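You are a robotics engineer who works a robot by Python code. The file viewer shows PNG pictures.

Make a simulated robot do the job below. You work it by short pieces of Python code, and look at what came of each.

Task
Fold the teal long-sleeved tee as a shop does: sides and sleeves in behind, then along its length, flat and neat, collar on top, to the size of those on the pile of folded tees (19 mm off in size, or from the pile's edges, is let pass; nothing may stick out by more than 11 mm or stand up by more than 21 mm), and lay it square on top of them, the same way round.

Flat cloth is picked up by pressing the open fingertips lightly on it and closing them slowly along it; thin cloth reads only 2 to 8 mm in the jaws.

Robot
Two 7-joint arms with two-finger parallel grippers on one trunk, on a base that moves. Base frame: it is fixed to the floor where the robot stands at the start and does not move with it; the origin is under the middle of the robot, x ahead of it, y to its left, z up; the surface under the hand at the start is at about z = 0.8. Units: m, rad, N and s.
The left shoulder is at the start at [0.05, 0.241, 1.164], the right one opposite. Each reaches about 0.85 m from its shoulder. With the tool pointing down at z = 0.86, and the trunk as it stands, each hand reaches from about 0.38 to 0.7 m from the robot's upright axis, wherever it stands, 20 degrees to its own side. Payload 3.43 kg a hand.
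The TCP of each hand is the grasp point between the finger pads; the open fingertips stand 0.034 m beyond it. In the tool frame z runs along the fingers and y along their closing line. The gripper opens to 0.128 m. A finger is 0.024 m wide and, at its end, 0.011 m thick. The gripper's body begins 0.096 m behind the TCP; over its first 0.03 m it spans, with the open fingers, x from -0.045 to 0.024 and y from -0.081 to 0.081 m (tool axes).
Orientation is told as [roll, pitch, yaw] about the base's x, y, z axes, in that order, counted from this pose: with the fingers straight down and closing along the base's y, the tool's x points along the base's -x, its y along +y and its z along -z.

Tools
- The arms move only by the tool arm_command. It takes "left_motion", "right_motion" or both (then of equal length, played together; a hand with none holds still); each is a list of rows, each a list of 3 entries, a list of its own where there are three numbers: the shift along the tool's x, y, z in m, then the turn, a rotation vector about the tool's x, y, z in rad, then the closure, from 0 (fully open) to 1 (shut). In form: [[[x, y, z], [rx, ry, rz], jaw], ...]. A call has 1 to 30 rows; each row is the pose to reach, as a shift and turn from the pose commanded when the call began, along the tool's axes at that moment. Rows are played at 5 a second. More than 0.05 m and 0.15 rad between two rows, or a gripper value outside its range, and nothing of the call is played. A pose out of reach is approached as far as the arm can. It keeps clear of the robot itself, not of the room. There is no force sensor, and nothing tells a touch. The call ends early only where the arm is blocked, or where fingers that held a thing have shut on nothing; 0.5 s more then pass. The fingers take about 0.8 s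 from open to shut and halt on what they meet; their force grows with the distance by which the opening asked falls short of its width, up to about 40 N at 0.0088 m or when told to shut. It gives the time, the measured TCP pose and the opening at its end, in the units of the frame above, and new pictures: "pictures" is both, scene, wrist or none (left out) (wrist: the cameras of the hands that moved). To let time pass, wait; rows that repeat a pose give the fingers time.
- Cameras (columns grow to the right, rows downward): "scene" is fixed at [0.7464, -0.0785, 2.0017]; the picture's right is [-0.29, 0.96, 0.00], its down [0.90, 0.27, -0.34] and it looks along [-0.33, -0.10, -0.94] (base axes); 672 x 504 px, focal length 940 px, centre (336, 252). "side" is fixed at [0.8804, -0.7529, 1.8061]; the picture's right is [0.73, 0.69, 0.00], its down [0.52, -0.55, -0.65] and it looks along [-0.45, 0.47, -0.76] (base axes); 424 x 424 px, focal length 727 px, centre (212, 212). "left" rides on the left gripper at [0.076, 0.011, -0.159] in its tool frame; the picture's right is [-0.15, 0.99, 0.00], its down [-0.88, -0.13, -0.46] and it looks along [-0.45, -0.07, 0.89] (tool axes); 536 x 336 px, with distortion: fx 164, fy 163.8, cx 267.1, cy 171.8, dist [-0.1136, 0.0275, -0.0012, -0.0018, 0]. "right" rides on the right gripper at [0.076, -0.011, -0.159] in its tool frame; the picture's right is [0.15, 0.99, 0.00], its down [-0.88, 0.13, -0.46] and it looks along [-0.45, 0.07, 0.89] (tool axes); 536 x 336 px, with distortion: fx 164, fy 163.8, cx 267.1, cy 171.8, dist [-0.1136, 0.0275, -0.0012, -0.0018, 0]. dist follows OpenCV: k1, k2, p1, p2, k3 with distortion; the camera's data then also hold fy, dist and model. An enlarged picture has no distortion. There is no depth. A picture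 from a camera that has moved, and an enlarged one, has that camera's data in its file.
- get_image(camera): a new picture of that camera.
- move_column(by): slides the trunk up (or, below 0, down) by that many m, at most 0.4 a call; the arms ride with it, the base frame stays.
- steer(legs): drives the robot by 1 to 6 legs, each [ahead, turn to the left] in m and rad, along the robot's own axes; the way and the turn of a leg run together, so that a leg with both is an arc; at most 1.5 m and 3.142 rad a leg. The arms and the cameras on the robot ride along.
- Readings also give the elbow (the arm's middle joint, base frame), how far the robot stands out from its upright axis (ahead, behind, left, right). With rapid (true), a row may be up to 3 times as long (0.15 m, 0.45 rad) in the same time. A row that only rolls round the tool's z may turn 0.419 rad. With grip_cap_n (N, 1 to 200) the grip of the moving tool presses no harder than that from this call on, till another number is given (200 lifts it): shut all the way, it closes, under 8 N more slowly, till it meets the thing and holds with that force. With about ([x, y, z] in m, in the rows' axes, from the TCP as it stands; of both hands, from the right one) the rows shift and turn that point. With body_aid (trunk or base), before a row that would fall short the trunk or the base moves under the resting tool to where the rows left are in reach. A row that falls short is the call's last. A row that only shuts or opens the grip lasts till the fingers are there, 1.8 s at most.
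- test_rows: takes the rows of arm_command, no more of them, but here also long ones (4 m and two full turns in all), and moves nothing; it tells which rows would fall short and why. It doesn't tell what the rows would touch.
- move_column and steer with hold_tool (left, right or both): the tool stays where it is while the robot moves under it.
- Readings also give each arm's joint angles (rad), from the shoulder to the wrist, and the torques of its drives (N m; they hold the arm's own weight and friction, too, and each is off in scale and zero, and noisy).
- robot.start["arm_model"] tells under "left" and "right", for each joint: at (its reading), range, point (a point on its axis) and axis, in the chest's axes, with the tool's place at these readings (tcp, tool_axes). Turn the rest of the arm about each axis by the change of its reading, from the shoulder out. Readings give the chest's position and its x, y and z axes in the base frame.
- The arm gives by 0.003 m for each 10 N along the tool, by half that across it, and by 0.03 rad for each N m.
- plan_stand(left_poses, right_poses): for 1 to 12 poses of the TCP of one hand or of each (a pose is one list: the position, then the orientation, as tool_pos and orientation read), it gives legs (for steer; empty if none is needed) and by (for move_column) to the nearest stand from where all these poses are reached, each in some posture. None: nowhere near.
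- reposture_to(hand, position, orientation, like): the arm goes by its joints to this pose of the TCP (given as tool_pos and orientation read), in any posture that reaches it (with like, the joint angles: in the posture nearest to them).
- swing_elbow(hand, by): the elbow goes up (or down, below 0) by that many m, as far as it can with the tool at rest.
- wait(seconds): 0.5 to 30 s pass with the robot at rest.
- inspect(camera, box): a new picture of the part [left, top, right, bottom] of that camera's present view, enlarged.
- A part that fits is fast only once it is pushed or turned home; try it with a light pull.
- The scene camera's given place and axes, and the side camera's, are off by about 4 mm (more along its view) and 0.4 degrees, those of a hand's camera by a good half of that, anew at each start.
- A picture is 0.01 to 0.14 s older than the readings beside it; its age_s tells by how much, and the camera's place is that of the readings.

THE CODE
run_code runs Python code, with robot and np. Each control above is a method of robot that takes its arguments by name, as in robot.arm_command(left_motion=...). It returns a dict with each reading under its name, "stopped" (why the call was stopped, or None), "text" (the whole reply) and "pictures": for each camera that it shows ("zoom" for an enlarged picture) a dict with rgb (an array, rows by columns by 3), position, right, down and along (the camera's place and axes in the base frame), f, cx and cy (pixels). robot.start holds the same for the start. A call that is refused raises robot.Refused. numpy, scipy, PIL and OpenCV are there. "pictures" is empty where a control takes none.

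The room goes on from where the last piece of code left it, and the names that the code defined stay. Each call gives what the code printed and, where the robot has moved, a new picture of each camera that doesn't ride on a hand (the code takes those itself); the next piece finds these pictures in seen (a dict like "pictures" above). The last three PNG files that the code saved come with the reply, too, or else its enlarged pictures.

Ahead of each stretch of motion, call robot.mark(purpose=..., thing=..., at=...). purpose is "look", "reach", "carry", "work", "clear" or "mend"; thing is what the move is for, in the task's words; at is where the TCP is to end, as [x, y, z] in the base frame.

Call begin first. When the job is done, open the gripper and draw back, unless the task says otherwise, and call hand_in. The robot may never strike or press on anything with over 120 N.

Request:
begin()

```text
The code runs in /workdir/runs/start0.
time_s: 0.0
left_tool_pos: [0.3037, -0.0288, 1.1368]
left_orientation: [-0.002, 0.0, 0.0]
left_gripper_width: 0.1279
left_joint angles: [1.99, 0.124, -1.292, 1.735, -1.094, 1.803, -1.415]
left_joint torques: [11.79, 0.24, 4.52, -1.37, -0.08, -0.07, 0.04]
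left_elbow: [0.331, 0.261, 1.295]
right_tool_pos: [0.2913, -0.3307, 1.1328]
right_orientation: [0.002, 0.0, -0.002]
right_gripper_width: 0.1279
right_joint angles: [0.002, 1.997, 0.555, 2.135, -0.906, 1.756, -2.388]
right_joint torques: [5.35, 7.88, 4.66, -3.02, 0.09, 0.02, 0.04]
right_elbow: [0.067, -0.519, 1.301]
trunk travel left (down, up): [-0.335, 0.066]
robot x, y, heading: [0.001, 0.0029, 0.001]
stands out: [0.4, 0.28, 0.32, 0.59]
chest position: [-0.0, -0.0, 1.1636]
chest axes: [[1.0, 0.0, 0.0], [0.0, 1.0, 0.0], [0.0, 0.0, 1.0]]
at 0 s; pictures: scene, side
```

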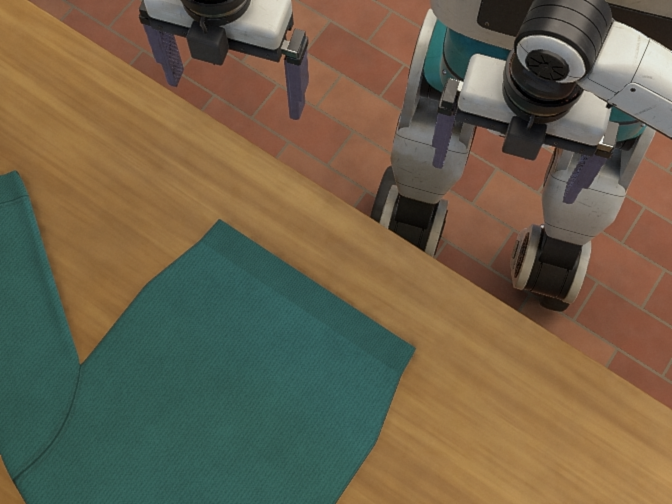

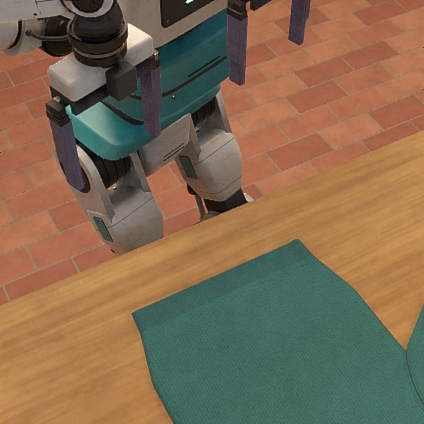

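```python
from PIL import Image
import json
print(robot.start.keys())
print(robot.start['text'][:3000])
print(robot.start['arm_model'])
for c in ['left','right']:
    r=robot.get_image(camera=c)
    p=r['pictures'][c]
    print({k:v for k,v in p.items() if k!='rgb'})
    Image.fromarray(p['rgb']).resize((1072,672),Image.LANCZOS).save(c+'.png')
for c in ['scene','side']:
    print({k:v for k,v in robot.start['pictures'][c].items() if k!='rgb'})
```

```text
dict_keys(['stopped', 'text', 'time_s', 'left_tool_pos', 'left_orientation', 'left_gripper_width', 'left_joint angles', 'left_joint torques', 'left_elbow', 'right_tool_pos', 'right_orientation', 'right_gripper_width', 'right_joint angles', 'right_joint torques', 'right_elbow', 'trunk travel left (down, up)', 'robot x, y, heading', 'stands out', 'chest position', 'chest axes', 'pictures', 'arm_model'])
time_s: 0.0
left_tool_pos: [0.3037, -0.0288, 1.1368]
left_orientation: [-0.002, 0.0, 0.0]
left_gripper_width: 0.1279
left_joint angles: [1.99, 0.124, -1.292, 1.735, -1.094, 1.803, -1.415]
left_joint torques: [11.79, 0.24, 4.52, -1.37, -0.08, -0.07, 0.04]
left_elbow: [0.331, 0.261, 1.295]
right_tool_pos: [0.2913, -0.3307, 1.1328]
right_orientation: [0.002, 0.0, -0.002]
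right_gripper_width: 0.1279
right_joint angles: [0.002, 1.997, 0.555, 2.135, -0.906, 1.756, -2.388]
right_joint torques: [5.35, 7.88, 4.66, -3.02, 0.09, 0.02, 0.04]
right_elbow: [0.067, -0.519, 1.301]
trunk travel left (down, up): [-0.335, 0.066]
robot x, y, heading: [0.001, 0.0029, 0.001]
stands out: [0.4, 0.28, 0.32, 0.59]
chest position: [-0.0, -0.0, 1.1636]
chest axes: [[1.0, 0.0, 0.0], [0.0, 1.0, 0.0], [0.0, 0.0, 1.0]]
{'left': {'at': [1.98968, 0.12427, -1.29154, 1.73433, -1.09362, 1.8024, -1.41494], 'range': [[-1.15192, 2.96706], [-0.40143, 2.56563], [-2.56563, 2.56563], [0.03491, 2.51327], [-2.86234, 2.86234], [-2.00713, 2.00713], [-3.00197, 3.00197]], 'point': [[0.05, 0.1767, 0.0], [0.05, 0.2411, 0.0], [0.1343, 0.2527, 0.0375], [0.331, 0.2605, 0.1311], [0.3343, 0.1676, 0.1622], [0.3036, -0.0285, 0.2092], [0.3036, -0.0286, 0.1542]], 'axis': [[0.0, -1.0, 0.0], [-0.4067, 0.0, 0.9136], [-0.9065, -0.124, -0.4036], [0.4222, -0.2735, -0.8643], [0.1508, 0.9613, -0.2305], [0.9879, -0.1549, 0.0003], [-0.0001, 0.0011, 1.0]], 'slides': [False, False, False, False, False, False, False], 'tcp': [0.3036, -0.0288, -0.0268], 'tool_axes': [[-1.0, -0.0002, -0.0001], [-0.0002, 1.0, -0.0011], [0.0001, -0.0011, -1.0]]}, 'right': {'at': [0.00122, 1.99631, 0.55449, 2.13524, -0.90565, 1.7565, -2.38778], 'range': [[-1.15192, 2.96706], [-0.40143, 2.56563], [-2.56563, 2.56563], [0.03491, 2.51327], [-2.86234, 2.86234], [-2.00713, 2.00713], [-3.00197, 3.00197]], 'point': [[0.05, -0.1768, 0.0], [0.05, -0.2412, 0.0], [0.05, -0.3259, 0.0384], [0.0668, -0.5192, 0.1376], [0.1449, -0.4678, 0.1675], [0.2913, -0.331, 0.2053], [0.2913, -0.3309, 0.1503]], 'axis': [[0.0, -1.0, 0.0], [-1.0, 0.0, -0.0012], [-0.0005, -0.9108, 0.4128], [-0.5274, 0.351, 0.7737], [0.7181, 0.6709, 0.1852], [-0.6828, 0.7306, 0.0008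], [-0.0002, 0.001, -1.0]], 'slides': [False, False, False, False, False, False, False], 'tcp': [0.2913, -0.3307, -0.0307], 'tool_axes': [[-1.0, 0.0022, 0.0002], [0.0022, 1.0, 0.001], [-0.0002, 0.001, -1.0]]}}
{'position': array([ 0.2273, -0.017 ,  1.2973]), 'right': array([ 1.464e-01,  9.893e-01, -8.000e-04]), 'down': array([ 0.8803, -0.1299,  0.4563]), 'along': array([ 0.4512, -0.0675, -0.8898]), 'f': 164.0, 'cx': 267.1, 'cy': 171.8, 'fy': 163.8, 'dist': array([-0.1136,  0.0275, -0.0012, -0.0018,  0.    ]), 'model': 'radial', 'age_s': 0.053}
{'position': array([ 0.2139, -0.3433,  1.291 ]), 'right': array([-0.144 ,  0.9895,  0.001 ]), 'down': array([0.8807, 0.1277, 0.4561]), 'along': array([ 0.4512,  0.0665, -0.8899]), 'f': 164.0, 'cx': 267.1, 'cy': 171.8, 'fy': 163.8, 'dist': array([-0.1136,  0.0275, -0.0012, -0.0018,  0.    ]), 'model': 'radial', 'age_s': 0.019}
{'position': array([ 0.7464, -0.0785,  2.0017]), 'right': array([-0.2886,  0.9574,  0.    ]), 'down': array([ 0.9004,  0.2714, -0.3401]), 'along': array([-0.3256, -0.0982, -0.9404]), 'f': 940.5, 'cx': 336.0, 'cy': 252.0, 'age_s': 0.083}
{'position': array([ 0.8804, -0.7529,  1.8061]), 'right': array([0.7253, 0.6884, 0.    ]), 'down': array([ 0.5204, -0.5483, -0.6547]), 'along': array([-0.4507,  0.4749, -0.7559]), 'f': 727.4, 'cx': 212.0, 'cy': 212.0, 'age_s': 0.072}
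at 0 s; pictures: left.png, right.png
```

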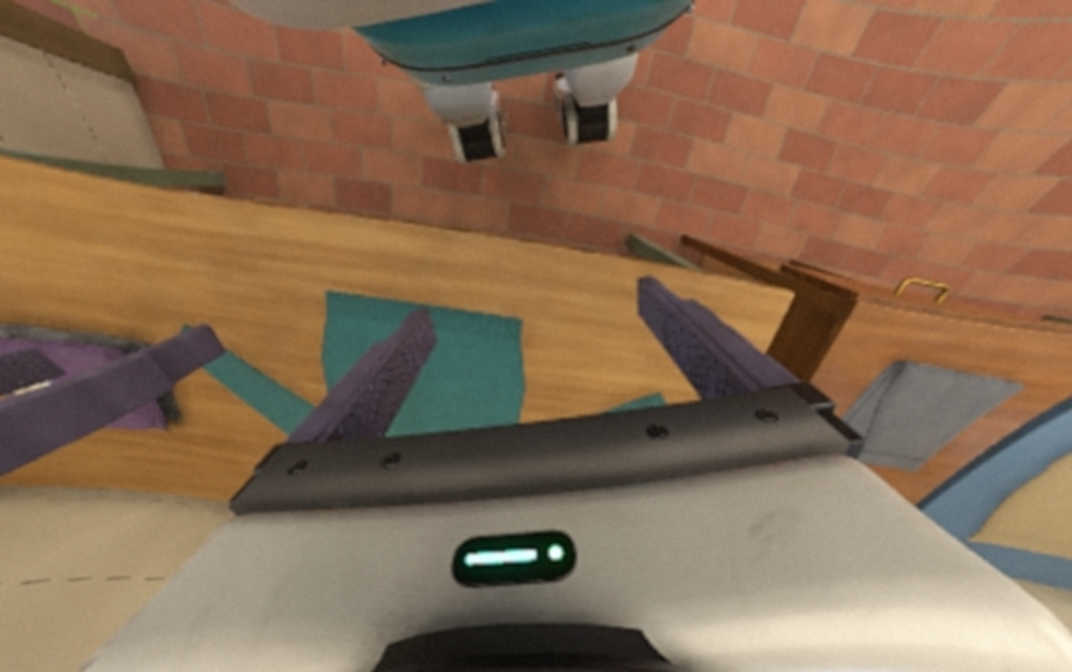

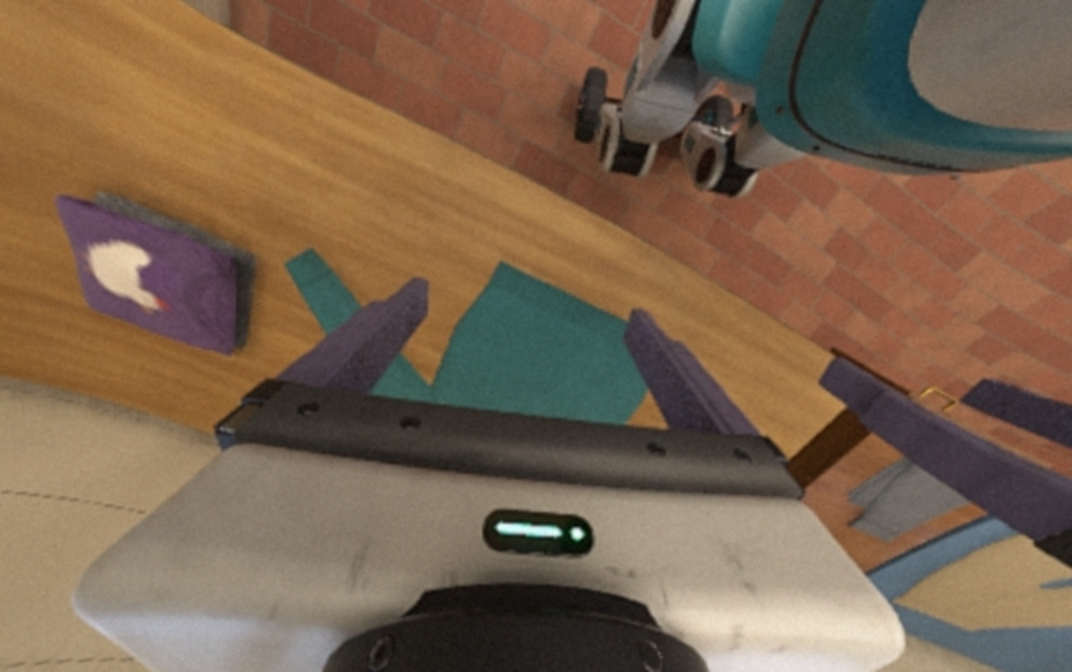

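```python
import cv2
from scipy.spatial.transform import Rotation as Rot
def proj(p,P):
    P=np.asarray(P,float); d=P-p['position']
    x=d@p['right']; y=d@p['down']; z=d@p['along']
    z=np.where(z>1e-3,z,np.nan)
    x=x/z;y=y/z
    if 'dist' in p and p['dist'] is not None:
        k1,k2,p1,p2,k3=p['dist']; r2=x*x+y*y
        f=1+k1*r2+k2*r2**2+k3*r2**3
        xd=x*f+2*p1*x*y+p2*(r2+2*x*x); yd=y*f+p1*(r2+2*y*y)+2*p2*x*y
        x,y=xd,yd
    return np.stack([p['cx']+p['f']*x,p['cy']+p.get('fy',p['f'])*y],-1)
def ray(p,uv):
    uv=np.asarray(uv,float).reshape(-1,2)
    if 'dist' in p and p['dist'] is not None:
        K=np.array([[p['f'],0,p['cx']],[0,p.get('fy',p['f']),p['cy']],[0,0,1]])
        xy=cv2.undistortPointsIter(uv.reshape(-1,1,2),K,np.array(p['dist']),None,None,(3,100,1e-9)).reshape(-1,2)
    else:
        xy=(uv-[p['cx'],p['cy']])/p['f']
    return xy[:,:1]*p['right']+xy[:,1:]*p['down']+p['along']
def back(p,uv,z=0.8):
    d=ray(p,uv); t=(z-p['position'][2])/d[:,2]
    return p['position']+d*t[:,None]
def ortho(p,xr=(0.1,1.3),yr=(-1.3,0.7),z=0.8,s=500,grid=0.1):
    # picture: up=+x, left=+y
    xs=np.arange(xr[1],xr[0],-1/s); ys=np.arange(yr[1],yr[0],-1/s)
    X,Y=np.meshgrid(xs,ys,indexing='ij')
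    uv=proj(p,np.stack([X,Y,np.full_like(X,z)],-1)).astype(np.float32)
    uv=np.nan_to_num(uv,nan=-10)
    im=cv2.remap(np.ascontiguousarray(p['rgb']),uv[...,0],uv[...,1],cv2.INTER_CUBIC)
    if grid:
        ov=im.copy()
        for x in np.arange(np.ceil(xr[0]/grid)*grid,xr[1],grid):
            r=int(round((xr[1]-x)*s)); cv2.line(ov,(0,r),(im.shape[1],r),(255,255,255),1)
        for y in np.arange(np.ceil(yr[0]/grid)*grid,yr[1],grid):
            c=int(round((yr[1]-y)*s)); cv2.line(ov,(c,0),(c,im.shape[0]),(255,255,255),1)
        im=cv2.addWeighted(im,0.75,ov,0.25,0)
        for x in np.arange(np.ceil(xr[0]/grid)*grid,xr[1],grid):
            r=int(round((xr[1]-x)*s)); cv2.putText(im,'%.2f'%x,(2,r-2),0,0.4,(255,255,0),1)
        for y in np.arange(np.ceil(yr[0]/grid)*grid,yr[1],grid):
            c=int(round((yr[1]-y)*s)); cv2.putText(im,'%.2f'%y,(c-15,12),0,0.4,(255,255,0),1)
    return im
def save(im,n): Image.fromarray(im).save(n)
P0={c:robot.get_image(camera=c)['pictures'][c] for c in ['left','right','scene','side']}
save(ortho(P0['right']),'a.png'); save(ortho(P0['left']),'b.png')
a=ortho(P0['scene']); b=ortho(P0['side'])
m=(a.sum(-1)<200)&(b.sum(-1)>a.sum(-1))
a[m]=b[m]
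save(a,'c.png')
print(back(P0['scene'],[[220,219],[415,349],[80,365],[17,171],[0,175],[145,287],[377,443]]))
print(back(P0['side'],[[132,313],[298,239],[406,349],[358,292],[153,385]]))
```

```text
[[ 0.33016141 -0.37075879  0.8       ]
 [ 0.42982666 -0.06592115  0.8       ]
 [ 0.57634274 -0.47796958  0.8       ]
 [ 0.34378151 -0.66715214  0.8       ]
 [ 0.35633197 -0.68748781  0.8       ]
 [ 0.45200425 -0.43474213  0.8       ]
 [ 0.56149694 -0.08010281  0.8       ]]
[[ 0.33599376 -0.36907155  0.8       ]
 [ 0.43469441 -0.06178853  0.8       ]
 [ 0.69816966 -0.11753518  0.8       ]
 [ 0.57915793 -0.08115388  0.8       ]
 [ 0.45465376 -0.4343205   0.8       ]]
at 0 s; pictures: a.png, b.png, c.png
```

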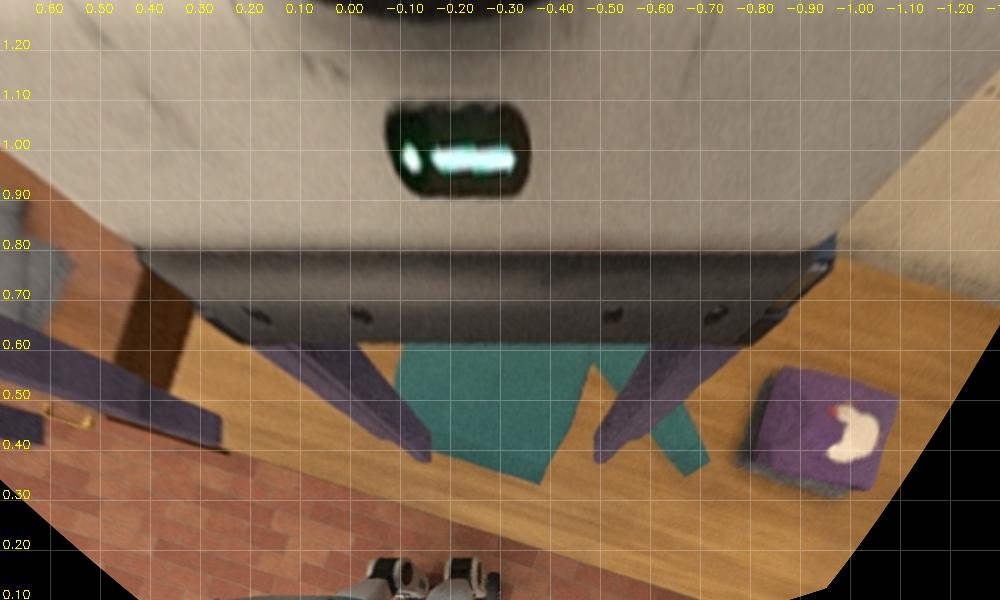

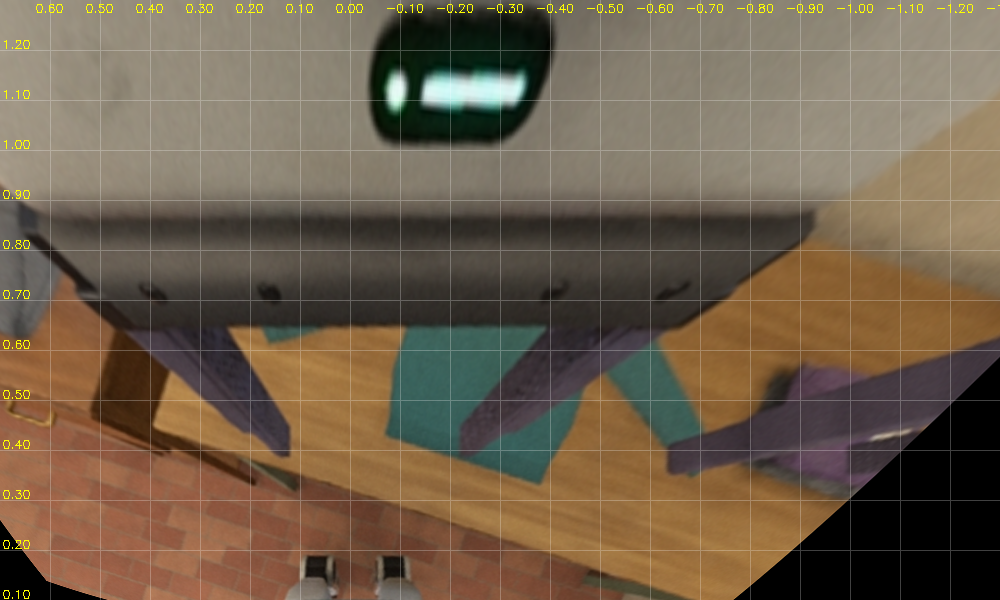

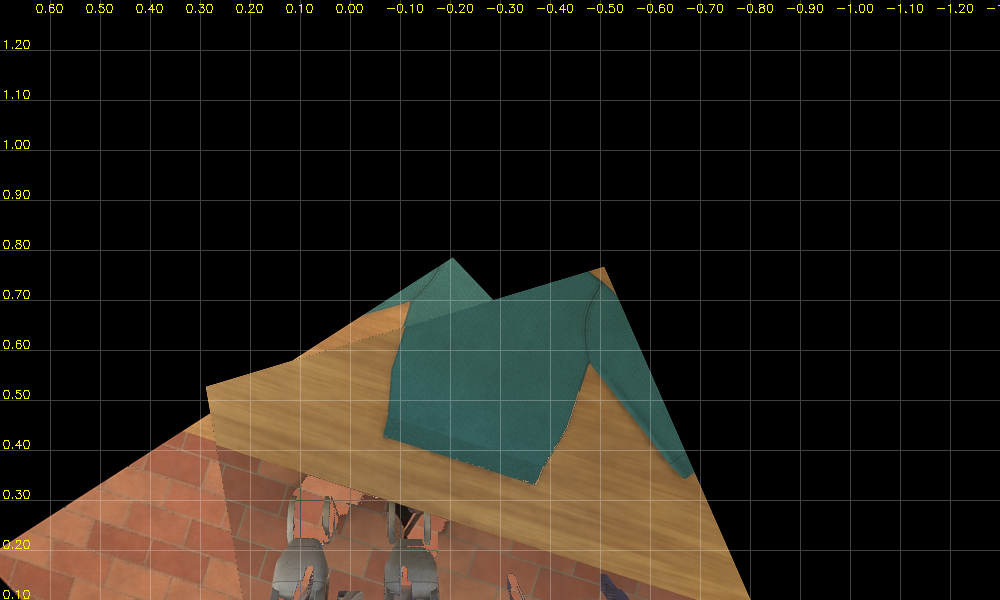

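```python
r=robot.inspect(camera='right',box=[15,80,145,190]); print(r['text'])
z1=r['pictures']['zoom']; print({k:v for k,v in z1.items() if k!='rgb'}, z1['rgb'].shape)
save(z1['rgb'],'a.png')
r=robot.inspect(camera='left',box=[0,130,130,240]); z2=r['pictures']['zoom']; save(z2['rgb'],'b.png')
r=robot.inspect(camera='left',box=[130,120,420,240]); z3=r['pictures']['zoom']; save(z3['rgb'],'c.png')
```

```text
2.68 times; it has an f, cx and cy of its own
{'position': array([ 0.2139, -0.3433,  1.291 ]), 'right': array([-0.144 ,  0.9895,  0.001 ]), 'down': array([0.8807, 0.1277, 0.4561]), 'along': array([ 0.4512,  0.0665, -0.8899]), 'f': 440.2, 'cx': 813.6, 'cy': 276.0, 'age_s': 0.019} (332, 536, 3)
at 0 s; pictures: a.png, b.png, c.png
```

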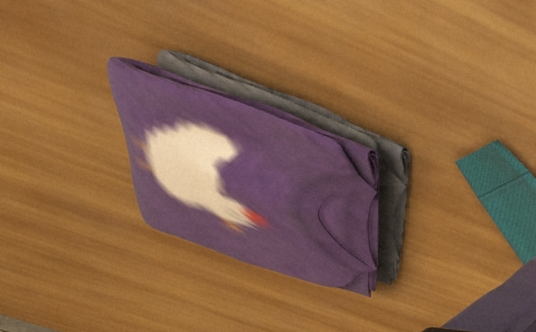

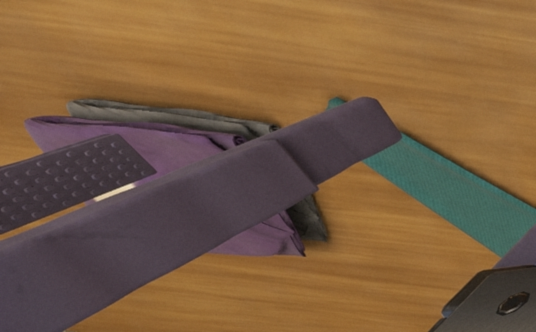

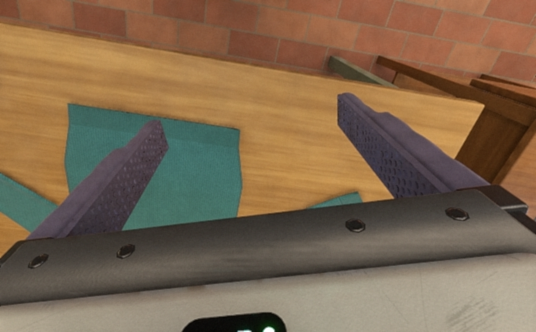

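```python
# table edge
e=back(P0['scene'],[[3,0],[372,218],[672,399]]); print(e)
d=e[-1]-e[0]; print(np.degrees(np.arctan2(-d[0],d[1])))
zs=[]
for box in [[20,90,80,140],[70,100,135,150],[70,135,135,185],[25,125,85,175]]:
    r=robot.inspect(camera='right',box=box); print(r['text']); zs.append(r['pictures']['zoom'])
im=np.vstack([np.hstack([zs[0]['rgb'],zs[1]['rgb']]),np.hstack([zs[3]['rgb'],zs[2]['rgb']])]) if len({z['rgb'].shape for z in zs})==1 else None
print([z['rgb'].shape for z in zs])
if im is not None: save(im,'a.png')
save(ortho(z1,xr=(0.25,0.62),yr=(-1.15,-0.65),z=0.83,s=2000,grid=0.05),'b.png')
```

```text
[[ 0.08890089 -0.80000069  0.8       ]
 [ 0.26836756 -0.17090194  0.8       ]
 [ 0.39810024  0.26772607  0.8       ]]
-16.150307516970855
5.82 times; it has an f, cx and cy of its own
5.80 times; it has an f, cx and cy of its own
5.90 times; it has an f, cx and cy of its own
5.88 times; it has an f, cx and cy of its own
[(332, 536, 3), (332, 536, 3), (332, 536, 3), (332, 536, 3)]
at 0 s; pictures: a.png, b.png
```

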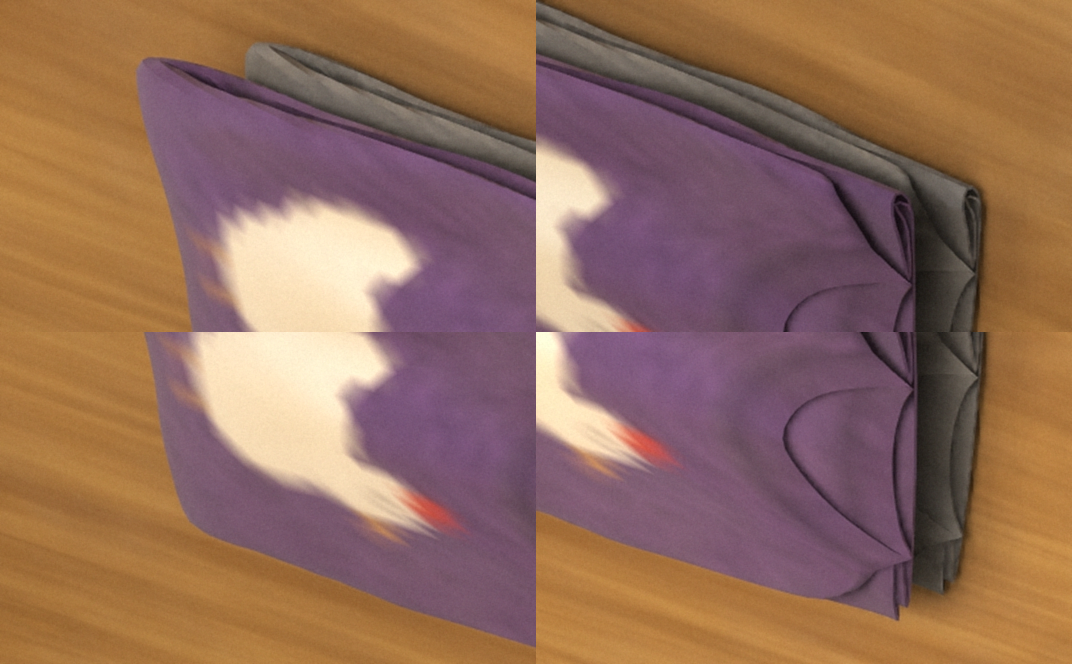

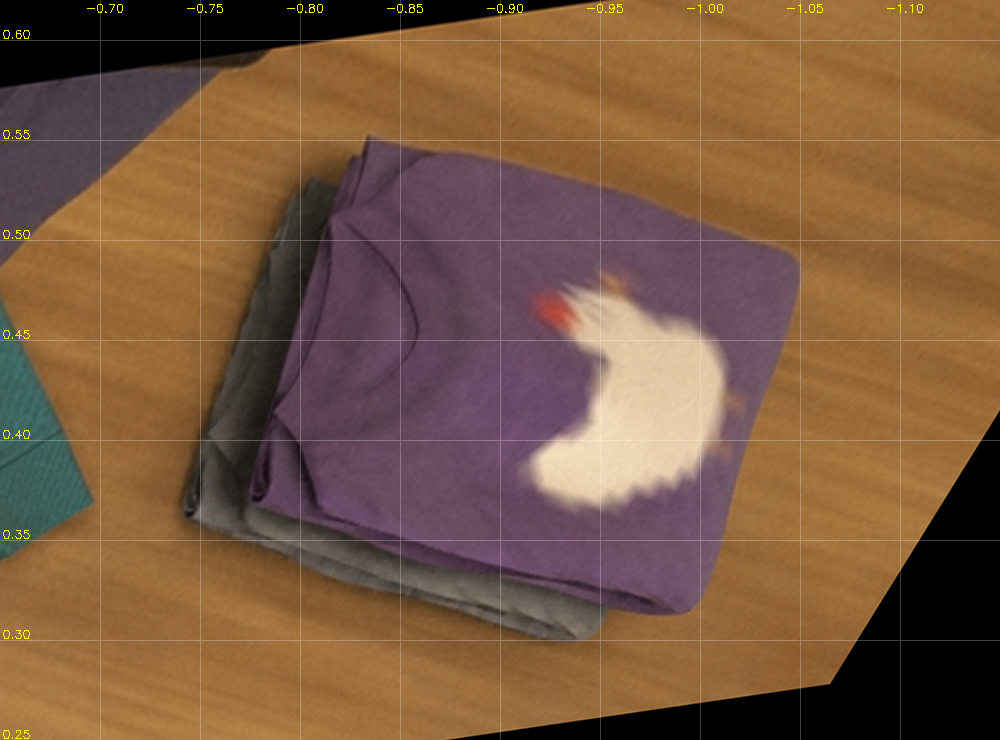

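```python
def tri(obs):
    A=np.zeros((3,3));b=np.zeros(3); rs=[]
    for p,uv in obs:
        d=ray(p,uv)[0]; d/=np.linalg.norm(d); M=np.eye(3)-np.outer(d,d); A+=M; b+=M@p['position']; rs.append((M,p['position']))
    X=np.linalg.solve(A,b)
    return X,max(np.linalg.norm(M@(X-c)) for M,c in rs)
TH=np.radians(-16.15)
U=np.array([np.cos(TH),np.sin(TH),0]); V=np.array([-np.sin(TH),np.cos(TH),0]); Z=np.array([0,0,1.])
def T(P): P=np.asarray(P,float); return np.stack([P@U,P@V,P[...,2]],-1)
def W(q): q=np.asarray(q,float); return q[...,:1]*U+q[...,1:2]*V+q[...,2:3]*Z
np.set_printoptions(precision=4,suppress=True,linewidth=160)
for a,b in [((110,58),(24,122)),((371,296),(305,255)),((160,52),(68,104))]:
    X,e=tri([(z1,a),(z2,b)]); print(X,T(X),e)
for a,b in [((220,219),(132,313)),((415,349),(298,239)),((145,287),(153,385))]:
    X,e=tri([(P0['scene'],a),(P0['side'],b)]); print(X,T(X),e)
r=robot.inspect(camera='scene',box=[340,0,672,320]); zs1=r['pictures']['zoom']; save(zs1['rgb'],'a.png')
r=robot.inspect(camera='side',box=[30,0,300,270]); zs2=r['pictures']['zoom']; save(zs2['rgb'],'b.png')
r=robot.inspect(camera='right',box=[270,0,536,130]); zs3=r['pictures']['zoom']; save(zs3['rgb'],'c.png')
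```

```text
[ 0.3062 -0.9292  0.8766] [ 0.5525 -0.8074  0.8766] 0.0012764599549103344
[ 0.542  -0.8166  0.8461] [ 0.7478 -0.6336  0.8461] 0.0024020701360176096
[ 0.3005 -0.9263  0.8448] [ 0.5463 -0.8062  0.8448] 0.0005109064828304808
[ 0.3332 -0.3696  0.8004] [ 0.4228 -0.2624  0.8004] 0.002815049214680247
[ 0.4339 -0.0653  0.8048] [0.4349 0.058  0.8048] 0.0027952066953372857
[ 0.4532 -0.4344  0.7996] [ 0.5561 -0.2912  0.7996] 0.0012683753497109305
at 0 s; pictures: a.png, b.png, c.png
```

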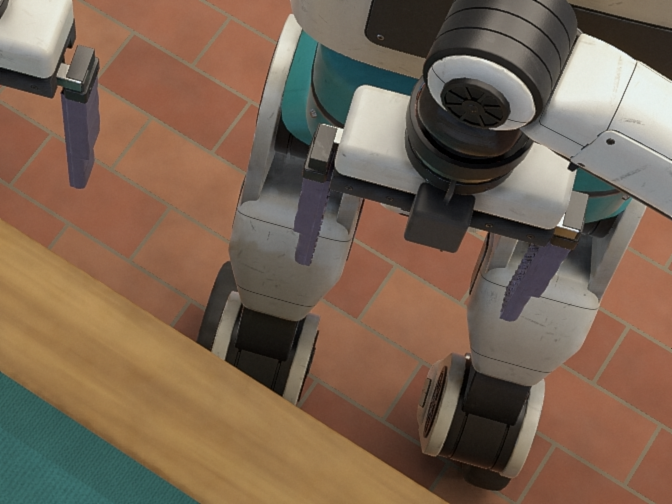

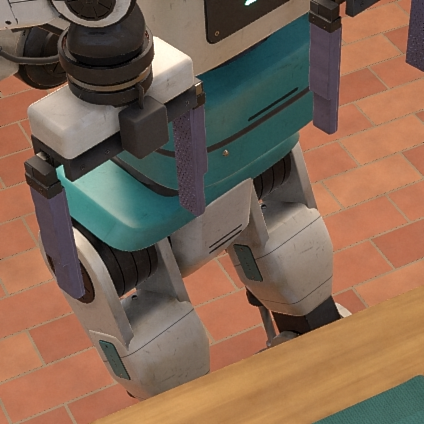

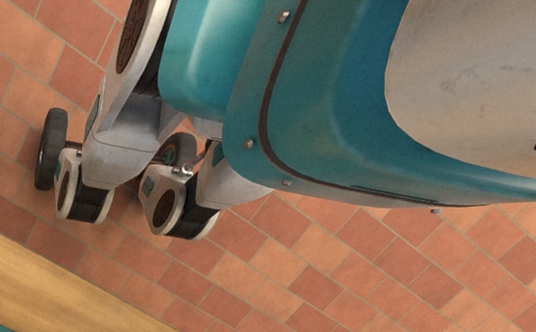

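```python
print('feet',T(back(P0['left'],[[112,91],[316,121]],z=0)))
print('far edge',T(back(P0['right'],[[0,188],[60,202],[107,220]],z=0.8)),T(back(P0['left'],[[0,244],[113,250]],z=0.8)))
print('left end',T(back(P0['left'],[[397,146],[385,176]],z=0.8)))
r=robot.inspect(camera='left',box=[170,0,370,100]); zs4=r['pictures']['zoom']; save(zs4['rgb'],'a.png')
r=robot.inspect(camera='left',box=[0,0,180,120]); zs5=r['pictures']['zoom']; save(zs5['rgb'],'b.png')
r=robot.inspect(camera='right',box=[0,0,270,130]); zs6=r['pictures']['zoom']; save(zs6['rgb'],'c.png')
```

```text
feet [[ 0.3503 -1.1424  0.    ]
 [ 0.3885  0.4543  0.    ]]
far edge [[ 1.0223 -1.0739  0.8   ]
 [ 1.0248 -0.9031  0.8   ]
 [ 1.0466 -0.7151  0.8   ]] [[ 1.0468 -1.151   0.8   ]
 [ 1.0416 -0.6533  0.8   ]]
left end [[0.3197 0.5037 0.8   ]
 [0.4349 0.5133 0.8   ]]
at 0 s; pictures: a.png, b.png, c.png
```

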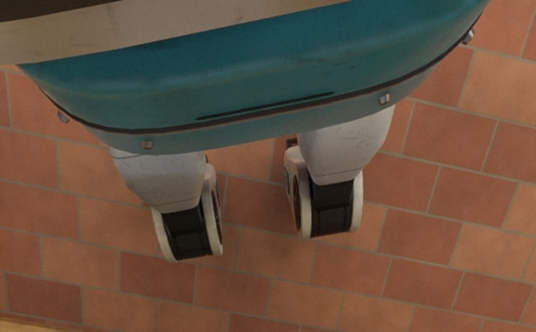

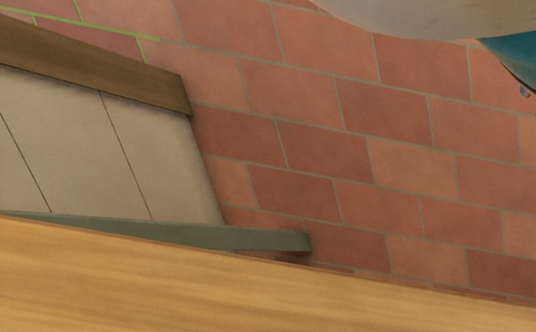

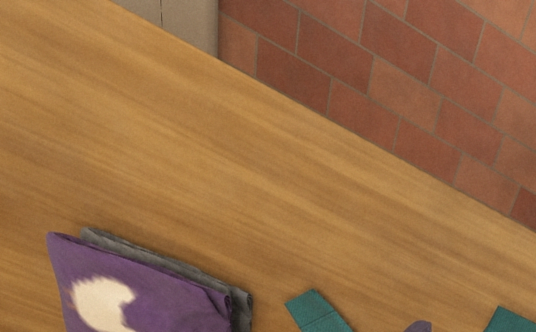

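```python
print(tri([(zs4,(148,145)),(zs3,(288,182))]),tri([(zs4,(385,98)),(zs3,(436,209))]),tri([(zs4,(62,116)),(zs3,(250,143))]))
print('knee',tri([(zs4,(195,258)),(zs3,(80,220))]),tri([(zs4,(332,236)),(zs3,(188,238)),(zs1,(470,480))]))
print('thigh',tri([(zs4,(180,211)),(zs3,(96,187)),(zs1,(272,318))]))
AM=robot.start['arm_model']
def fk(h,q,full=False):
    m=AM[h]; R=np.eye(3); t=np.zeros(3); pts=[];axs=[]
    for i in range(7):
        a=np.array(m['axis'][i]); a=a/np.linalg.norm(a); p=np.array(m['point'][i])
        pts.append(R@p+t); axs.append(R@a)
        Ri=Rot.from_rotvec(a*(q[i]-m['at'][i])).as_matrix()
        t=t+R@(p-Ri@p); R=R@Ri
    P=R@np.array(m['tcp'])+t; Rt=R@np.array(m['tool_axes']).T
    return (P,Rt,np.array(pts),np.array(axs)) if full else (P,Rt)
for h in ['left','right']:
    P,Rt,pts,axs=fk(h,AM[h]['at'],True); print(np.linalg.norm(pts[3]-pts[1]),np.linalg.norm(pts[5]-pts[3]),np.linalg.norm(P-pts[5]))
    P,Rt,pts,axs=fk(h,[0,0,0,0.035,0,0,0],True); print(P,Rt,pts,axs)
```

```text
(array([ 0.135 , -0.0787,  0.9567]), np.float64(0.001682036683848692)) (array([0.1332, 0.0819, 0.9513]), np.float64(0.0018310435729998625)) (array([ 0.1133, -0.1301,  0.9589]), np.float64(0.0020549783436656383))
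knee (array([ 0.1644, -0.1316,  0.424 ]), np.float64(0.0005513832892583706)) (array([0.1738, 0.1381, 0.4304]), np.float64(0.017516583658849554))
thigh (array([ 0.0991, -0.1299,  0.4998]), np.float64(0.004405958035251329))
0.3106840356374946 0.30061831281543716 0.23600019067788908
[ 0.0688  0.2412 -0.8464] [[-0.9994  0.0002  0.035 ]
 [ 0.0002  1.      0.    ]
 [-0.035   0.     -0.9994]] [[ 0.05    0.1767  0.    ]
 [ 0.05    0.2411  0.    ]
 [ 0.05    0.2412 -0.093 ]
 [ 0.07    0.2412 -0.31  ]
 [ 0.0535  0.2412 -0.4067]
 [ 0.0606  0.2412 -0.6105]
 [ 0.0625  0.2412 -0.6655]] [[ 0.     -1.      0.    ]
 [ 1.      0.     -0.0001]
 [ 0.     -0.      1.    ]
 [-0.     -1.     -0.    ]
 [-0.0351 -0.      0.9994]
 [-0.0001 -1.     -0.    ]
 [-0.035  -0.      0.9994]]
0.31064449134018135 0.3006705506031477 0.2360001906778891
[ 0.0687 -0.2414 -0.8464] [[-0.9994 -0.      0.035 ]
 [-0.      1.     -0.0002]
 [-0.035  -0.0002 -0.9994]] [[ 0.05   -0.1768  0.    ]
 [ 0.05   -0.2412  0.    ]
 [ 0.05   -0.2412 -0.093 ]
 [ 0.07   -0.2413 -0.31  ]
 [ 0.0533 -0.2413 -0.4067]
 [ 0.0604 -0.2413 -0.6105]
 [ 0.0623 -0.2413 -0.6655]] [[ 0.     -1.      0.    ]
 [-1.      0.      0.    ]
 [-0.     -0.     -1.    ]
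 [ 0.     -1.      0.0001]
 [ 0.035  -0.0001 -0.9994]
 [ 0.     -1.      0.0001]
 [ 0.035  -0.0002 -0.9994]]
at 0 s; pictures: none, as the robot has not moved
```

```python
R0=np.diag([-1.,1,-1])
def Rrpy(o): return Rot.from_euler('xyz',o).as_matrix()@R0
def rpy(R): return Rot.from_matrix(R@R0.T).as_euler('xyz')
def Rax(a,deg): return Rot.from_rotvec(np.asarray(a,float)*np.radians(deg)).as_matrix()
state=robot.start
def pose(h,s=None):
    s=s or state
    return np.array(s[h+'_tool_pos']),Rrpy(s[h+'_orientation'])
def row(P0_,R0_,P,R,j):
    return [list(map(float,R0_.T@(P-P0_))),list(map(float,Rot.from_matrix(R0_.T@R).as_rotvec())),float(j)]
def Rg(yaw=0,fwd=0,side=0):
    # in a frame with x ahead: fwd>0 fingers point ahead, side>0 fingers point left
    return Rax([1,0,0],side)@Rax([0,1,0],-fwd)@Rax([0,0,1],yaw)@R0
def trial(L,Rr):
    kw={}
    for h,ps in (('left',L),('right',Rr)):
        if ps: 
            p,R=pose(h); kw[h+'_motion']=[row(p,R,np.array(a,float),b,0.6) for a,b in ps]
    r=robot.test_rows(**kw); return r
r=trial([([0.31,-0.15,0.90],Rg()),([0.31,-0.15,0.834],Rg()),([0.31,-0.09,0.90],Rg()),([0.31,-0.03,0.84],Rg(side=-30))],
        [([0.64,-0.18,0.90],Rg(fwd=20)),([0.64,-0.18,0.834],Rg(fwd=20)),([0.64,-0.09,0.92],Rg(fwd=20)),([0.64,-0.01,0.85],Rg(fwd=25,side=-10))])
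print(r)
S=P0['scene']
print(T(back(S,[[220,219],[415,349],[80,365],[14,482],[17,171],[145,287],[377,443]])))
print(T(back(z1,[[456,162],[498,138]])), T(back(z3,[[360,191],[307,208]])))
```

```text
{'stopped': None, 'text': 'right hand would fall short: row 1, 2, 3, 4 (row 1: joint 1, 2 at its end (1 is at the shoulder); short by 0.076 m and 0.052 rad; another posture of the arm reaches the last pose; with body_aid the robot looks for a place from which the rows are in reach)', 'right hand would fall short': 'row 1, 2, 3, 4 (row 1: joint 1, 2 at its end (1 is at the shoulder); short by 0.076 m and 0.052 rad; another posture of the arm reaches the last pose; with body_aid the robot looks for a place from which the rows are in reach)', 'pictures': {}}
[[ 0.4203 -0.2643  0.8   ]
 [ 0.4312  0.0562  0.8   ]
 [ 0.6865 -0.2988  0.8   ]
 [ 0.8488 -0.2755  0.8   ]
 [ 0.5158 -0.5452  0.8   ]
 [ 0.5551 -0.2919  0.8   ]
 [ 0.5616  0.0792  0.8   ]]
[[ 0.5642 -0.5844  0.8   ]
 [ 0.5182 -0.5451  0.8   ]] [[0.5448 0.3367 0.8   ]
 [0.6071 0.2314 0.8   ]]
at 0 s; pictures: scene, side
```

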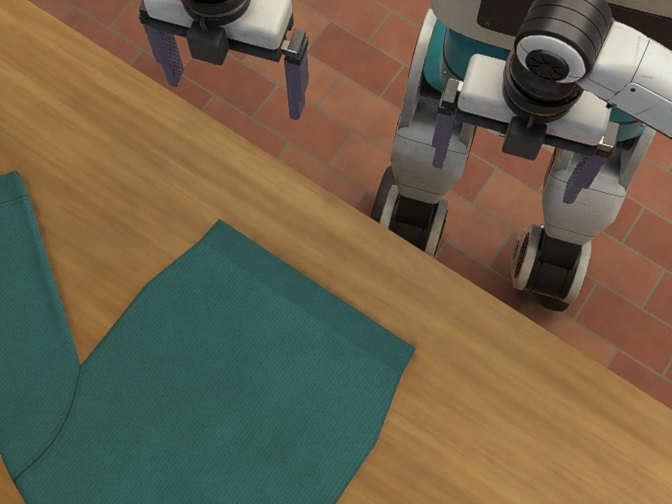

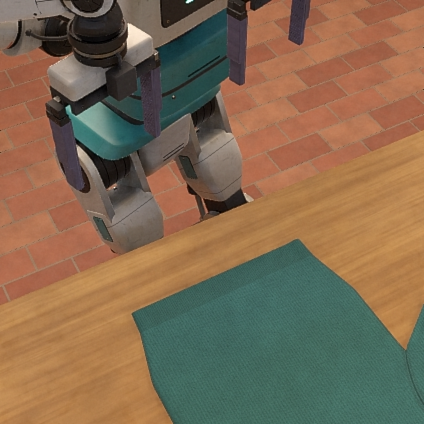

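```python
from scipy.optimize import least_squares
LIM=np.array(AM['left']['range'])
def rodr(a,t):
    K=np.array([[0,-a[2],a[1]],[a[2],0,-a[0]],[-a[1],a[0],0]]); return np.eye(3)+np.sin(t)*K+(1-np.cos(t))*K@K
_AX={h:np.array([np.array(a)/np.linalg.norm(a) for a in AM[h]['axis']]) for h in AM}
_PT={h:np.array(AM[h]['point']) for h in AM}
def fk(h,q):
    m=AM[h]; R=np.eye(3); t=np.zeros(3); pts=np.zeros((7,3));axs=np.zeros((7,3))
    for i in range(7):
        a=_AX[h][i]; p=_PT[h][i]
        pts[i]=R@p+t; axs[i]=R@a
        Ri=rodr(a,q[i]-m['at'][i])
        t=t+R@(p-Ri@p); R=R@Ri
    return R@np.array(m['tcp'])+t,R@np.array(m['tool_axes']).T,pts,axs
def ik(h,P,R,q0,it=60,center=0.05):
    q=np.array(q0,float); mid=LIM.mean(1); half=(LIM[:,1]-LIM[:,0])/2
    for k in range(it):
        p,Rt,pts,axs=fk(h,q)
        e=np.r_[P-p,0.3*Rot.from_matrix(R@Rt.T).as_rotvec()]
        J=np.vstack([np.cross(axs,p-pts).T,0.3*axs.T])
        Ji=J.T@np.linalg.inv(J@J.T+1e-4*np.eye(6))
        dq=Ji@e
        if k<it-10:
            n=np.linalg.svd(J)[2][-1]; g=-((q-mid)/half)**5/half
            dq=dq+center*n*(n@g)*5
        m=np.abs(dq).max()
        if m>0.25: dq*=0.25/m
        q=np.clip(q+dq,LIM[:,0]+0.02,LIM[:,1]-0.02)
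    p,Rt,pts,axs=fk(h,q)
    return q,np.linalg.norm(P-p)+0.3*Rot.from_matrix(R@Rt.T).magnitude(),pts
def segd(a,b,c,d):
    s=np.linspace(0,1,15)[:,None]; A=a+(b-a)*s; B=c+(d-c)*s
    return np.linalg.norm(A[:,None]-B[None],axis=-1).min()
def chain(h,q):
    p,Rt,pts,axs=fk(h,q); return [pts[1],pts[3],pts[5],p-0.1*Rt[:,2],p]
def armdist(ql,qr):
    a=chain('left',ql);b=chain('right',qr)
    return min(segd(a[i],a[i+1],b[j],b[j+1]) for i in range(4) for j in range(4))
CH=np.array([0,0,1.1636])
qL=np.array(robot.start['left_joint angles'])
qRn=np.array([1.5,0.8,1.2,1.5,1.0,1.5,1.0])
for h,q0 in (('left',qL),('right',qRn)):
    sg=1 if h=='left' else -1
    for P,R in [([0.52,sg*0.46,0.9],Rg(yaw=39*sg)),([0.52,sg*0.19,1.0],Rg(fwd=25)),([0.48,-sg*0.02,0.84],Rg(fwd=25,side=sg*15,yaw=-60*sg)),([0.42,sg*0.1,0.834],Rg(yaw=-90*sg)),([0.27,sg*0.1,0.85],Rg(yaw=-90*sg)),([0.27,sg*0.1,0.85],Rg(yaw=90*sg)),([0.31,-sg*0.15,0.834],Rg()),([0.64,sg*0.17,0.834],Rg(fwd=20))]:
        q,e,pts=ik(h,np.array(P)-CH,R,q0); q0=q; print(h,P,q.round(2),round(e,4),pts[3]+CH)
ql,_,_=ik('left',np.array([0.31,-0.15,0.834])-CH,Rg(),qL); qr,_,_=ik('right',np.array([0.64,-0.17,0.834])-CH,Rg(fwd=20),qRn); print(armdist(ql,qr))
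```

```text
left [0.52, 0.46, 0.9] [ 1.55  1.05 -1.62  1.24 -1.56  1.5  -2.26] 0.0 [0.2227 0.4993 1.1581]
left [0.52, 0.19, 1.0] [ 1.8   0.81 -1.68  1.94 -1.8   1.38 -1.98] 0.0 [0.2728 0.452  1.2127]
left [0.48, -0.02, 0.84] [ 1.61 -0.08 -1.99  1.51 -1.94  1.43 -2.56] 0.0 [0.3578 0.1991 1.1672]
left [0.42, 0.1, 0.834] [ 1.65  0.48 -1.97  1.82 -1.59  1.21 -2.98] 0.1201 [0.3336 0.3671 1.1776]
left [0.27, 0.1, 0.85] [ 1.68  0.51 -1.99  2.35 -1.76  1.24 -2.87] 0.0 [0.3282 0.3775 1.1858]
left [0.27, 0.1, 0.85] [ 1.52  0.56 -1.84  2.35 -1.81  1.39  0.24] 0.0 [0.3218 0.3904 1.1441]
left [0.31, -0.15, 0.834] [ 1.43 -0.25 -1.75  1.47 -1.69  1.42 -1.4 ] 0.0 [0.342  0.1449 1.1188]
left [0.64, 0.17, 0.834] [ 1.46  0.45 -1.74  1.2  -1.86  1.09 -2.28] 0.0 [0.3358 0.3577 1.1279]
right [0.52, -0.46, 0.9] [ 1.6  -0.17  1.71  1.24  1.5   1.45  2.75] 0.0 [ 0.3588 -0.2085  1.1706]
right [0.52, -0.19, 1.0] [ 2.6  -0.38  2.55  2.07  1.4   0.63  2.16] 0.2802 [ 0.2137 -0.1362  1.4058]
right [0.48, 0.02, 0.84] [ 2.37 -0.38  2.55  2.49  2.84 -0.56  2.04] 1.514 [ 0.2663 -0.1362  1.3603]
right [0.42, -0.1, 0.834] [ 1.55 -0.27  2.55  0.12  2.84 -1.99  2.98] 0.8833 [ 0.3511 -0.1685  1.1399]
right [0.27, -0.1, 0.85] [-1.13  1.47  2.55  0.05  2.84 -1.99  2.06] 1.7278 [ 0.0236 -0.5507  1.1694]
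right [0.27, -0.1, 0.85] [-1.13  1.44  2.55  0.05  2.84 -1.99 -0.06] 1.6498 [ 0.0164 -0.55    1.166 ]
right [0.31, 0.15, 0.834] [-1.13  1.47  2.55  0.05  2.84 -1.99 -1.58] 1.869 [ 0.0234 -0.5506  1.1693]
right [0.64, -0.17, 0.834] [ 2.08  2.55  2.34  0.05  1.86 -1.48 -2.98] 1.8544 [-0.1747 -0.4034  1.0233]
0.013314557134572287
at 0 s; pictures: none, as the robot has not moved
```

```python
qN=np.array([1.5,0.6,-1.7,1.5,-1.7,1.3,-2.0])
for (xn,xf) in [(0.31,0.64),(0.33,0.66)]:
  for yoff in [0,0.05]:
    for tn in [0,-15]:
        ql,e1,pl=ik('left',np.array([xn,-0.15+yoff,0.834])-CH,Rg(fwd=tn),qL); qr,e2,pr=ik('right',np.array([xf,-0.17+yoff,0.834])-CH,Rg(fwd=20),qN)
        print(xn,xf,yoff,tn,round(armdist(ql,qr),3),round(e1,4),round(e2,4),pr[3]+CH,qr.round(2))
r=trial([([0.31,-0.15,0.90],Rg()),([0.31,-0.15,0.834],Rg()),([0.27,-0.15,0.834],Rg()),([0.23,-0.15,0.834],Rg()),([0.20,-0.15,0.834],Rg())],None); print(r['text'])
r=trial([([0.42,0.1,0.90],Rg(yaw=45)),([0.42,0.1,0.834],Rg(yaw=90,side=-20)),([0.3,0.1,0.834],Rg(yaw=90,side=-20)),([0.26,0.1,0.834],Rg(yaw=90,side=-20)),([0.23,0.1,0.834],Rg(yaw=90,side=-20)),([0.20,0.1,0.834],Rg(yaw=90,side=-20))],None); print(r['text'])
r=trial([([0.42,0.1,0.90],Rg(yaw=45))]+[([x,0.07,0.834],Rg(yaw=90,side=-25)) for x in (0.58,0.6,0.62,0.64,0.66)],None); print(r['text'])
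```

```text
0.31 0.64 0 0 0.178 0.0 0.0 [ 0.3353 -0.3581  1.1256] [ 1.45  0.45 -1.73  1.2  -1.87  1.1  -2.28]
0.31 0.64 0 -15 0.139 0.0 0.0 [ 0.3353 -0.3581  1.1256] [ 1.45  0.45 -1.73  1.2  -1.87  1.1  -2.28]
0.31 0.64 0.05 0 0.188 0.0 0.0 [ 0.3474 -0.322   1.1248] [ 1.45  0.33 -1.74  1.14 -1.88  1.12 -2.21]
0.31 0.64 0.05 -15 0.146 0.0 0.0 [ 0.3474 -0.322   1.1248] [ 1.45  0.33 -1.74  1.14 -1.88  1.12 -2.21]
0.33 0.66 0 0 0.164 0.0 0.0 [ 0.3413 -0.3411  1.123 ] [ 1.44  0.39 -1.71  1.07 -1.83  1.09 -2.36]
0.33 0.66 0 -15 0.129 0.0 0.0 [ 0.3413 -0.3411  1.123 ] [ 1.44  0.39 -1.71  1.07 -1.83  1.09 -2.36]
0.33 0.66 0.05 0 0.175 0.0 0.0 [ 0.3512 -0.3046  1.1217] [ 1.44  0.27 -1.72  1.01 -1.84  1.1  -2.3 ]
0.33 0.66 0.05 -15 0.136 0.0 0.0 [ 0.3512 -0.3046  1.1217] [ 1.44  0.27 -1.72  1.01 -1.84  1.1  -2.3 ]
left hand would fall short: row 4, 5 (row 4: the arm would meet the robot's body; short by 0.006 m and 0.0 rad; no clear posture reaches the last pose from here; it does with the base -0.1 m ahead and 0.0 to the left; it does with the tool turned by [0.0, 0.262, 0.0] rad about the base axes; with body_aid the robot looks for a place from which the rows are in reach)
left hand would fall short: row 5, 6 (row 5: joint 4 at its end (1 is at the shoulder); short by 0.011 m and 0.0 rad; no clear posture reaches the last pose from here; it does with the base -0.1 m ahead and 0.0 to the left; it does with the tool turned by [0.0, 0.244, -0.087] rad about the base axes; with body_aid the robot looks for a place from which the rows are in reach)
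left hand would fall short: row 6 (row 6: the arm is stretched; short by 0.014 m and 0.0 rad; no clear posture reaches the last pose from here; it does with the base 0.1 m ahead and 0.0 to the left; it does with the tool turned by [0.0, -0.244, 0.105] rad about the base axes; with body_aid the robot looks for a place from which the rows are in reach)
at 0 s; pictures: scene, side
```

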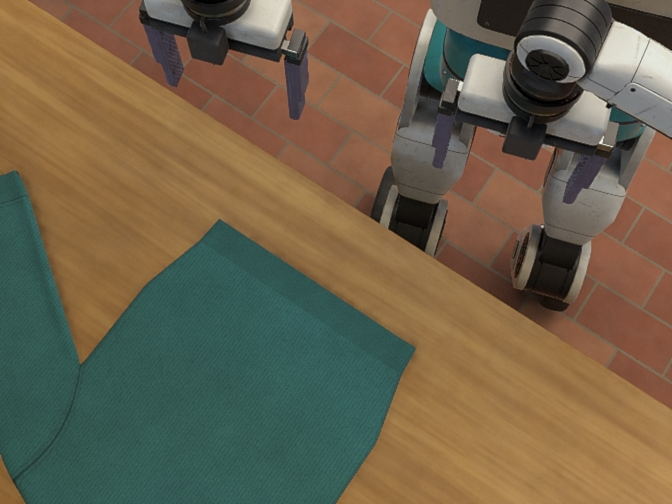

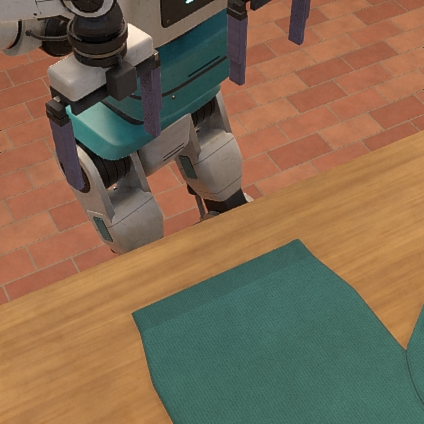

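```python
def do(r):
    global state
    state=r
    if r.get('stopped'): print('STOPPED',r['stopped'])
    return r
def base(s=None):
    s=s or state; x,y,h=s['robot x, y, heading']; t=T(np.array([x,y,0])); return t[0],t[1],np.degrees(h-TH)
RT=Rax([0,0,1],np.degrees(TH))   # table axes -> base axes
u0,v0,h0=base(); du,dv=0.02-u0,-0.107-v0
a=np.degrees(np.arctan2(dv,du)); print(a,np.hypot(du,dv))
robot.mark(purpose='reach',thing='teal long-sleeved tee',at=W([0.40,-0.44,1.133]).tolist())
r=do(robot.steer(legs=[[0,np.radians(a-h0)],[float(np.hypot(du,dv)),0],[0,np.radians(-a)]]))
print(r['text']); print(base())
```

```text
-79.77856107436746 0.1118386701592891
time_s: 8.7
left_tool_pos: [0.2726, -0.2224, 1.1367]
left_orientation: [-0.002, 0.0, -0.279]
left_gripper_width: 0.1279
left_joint angles: [1.988, 0.126, -1.292, 1.735, -1.094, 1.803, -1.415]
left_joint torques: [12.13, -0.12, 4.54, -1.39, -0.1, -0.01, 0.06]
left_elbow: [0.379, 0.048, 1.294]
right_tool_pos: [0.1772, -0.5092, 1.1331]
right_orientation: [0.002, 0.0, -0.283]
right_gripper_width: 0.1279
right_joint angles: [0.002, 1.997, 0.555, 2.135, -0.904, 1.758, -2.388]
right_joint torques: [5.8, 7.14, 4.62, -2.89, 0.06, 0.01, 0.07]
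right_elbow: [-0.09, -0.628, 1.301]
trunk travel left (down, up): [-0.335, 0.066]
robot x, y, heading: [-0.0099, -0.1116, -0.285]
stands out: [0.4, 0.28, 0.32, 0.59]
chest position: [-0.0114, -0.1111, 1.1636]
chest axes: [[0.9612, -0.276, 0.0001], [0.276, 0.9612, 0.0002], [-0.0002, -0.0002, 1.0]]
(np.float64(0.021532559013070895), np.float64(-0.10994961983721735), np.float64(-0.17929716122846331))
at 9 s; pictures: scene, side
```

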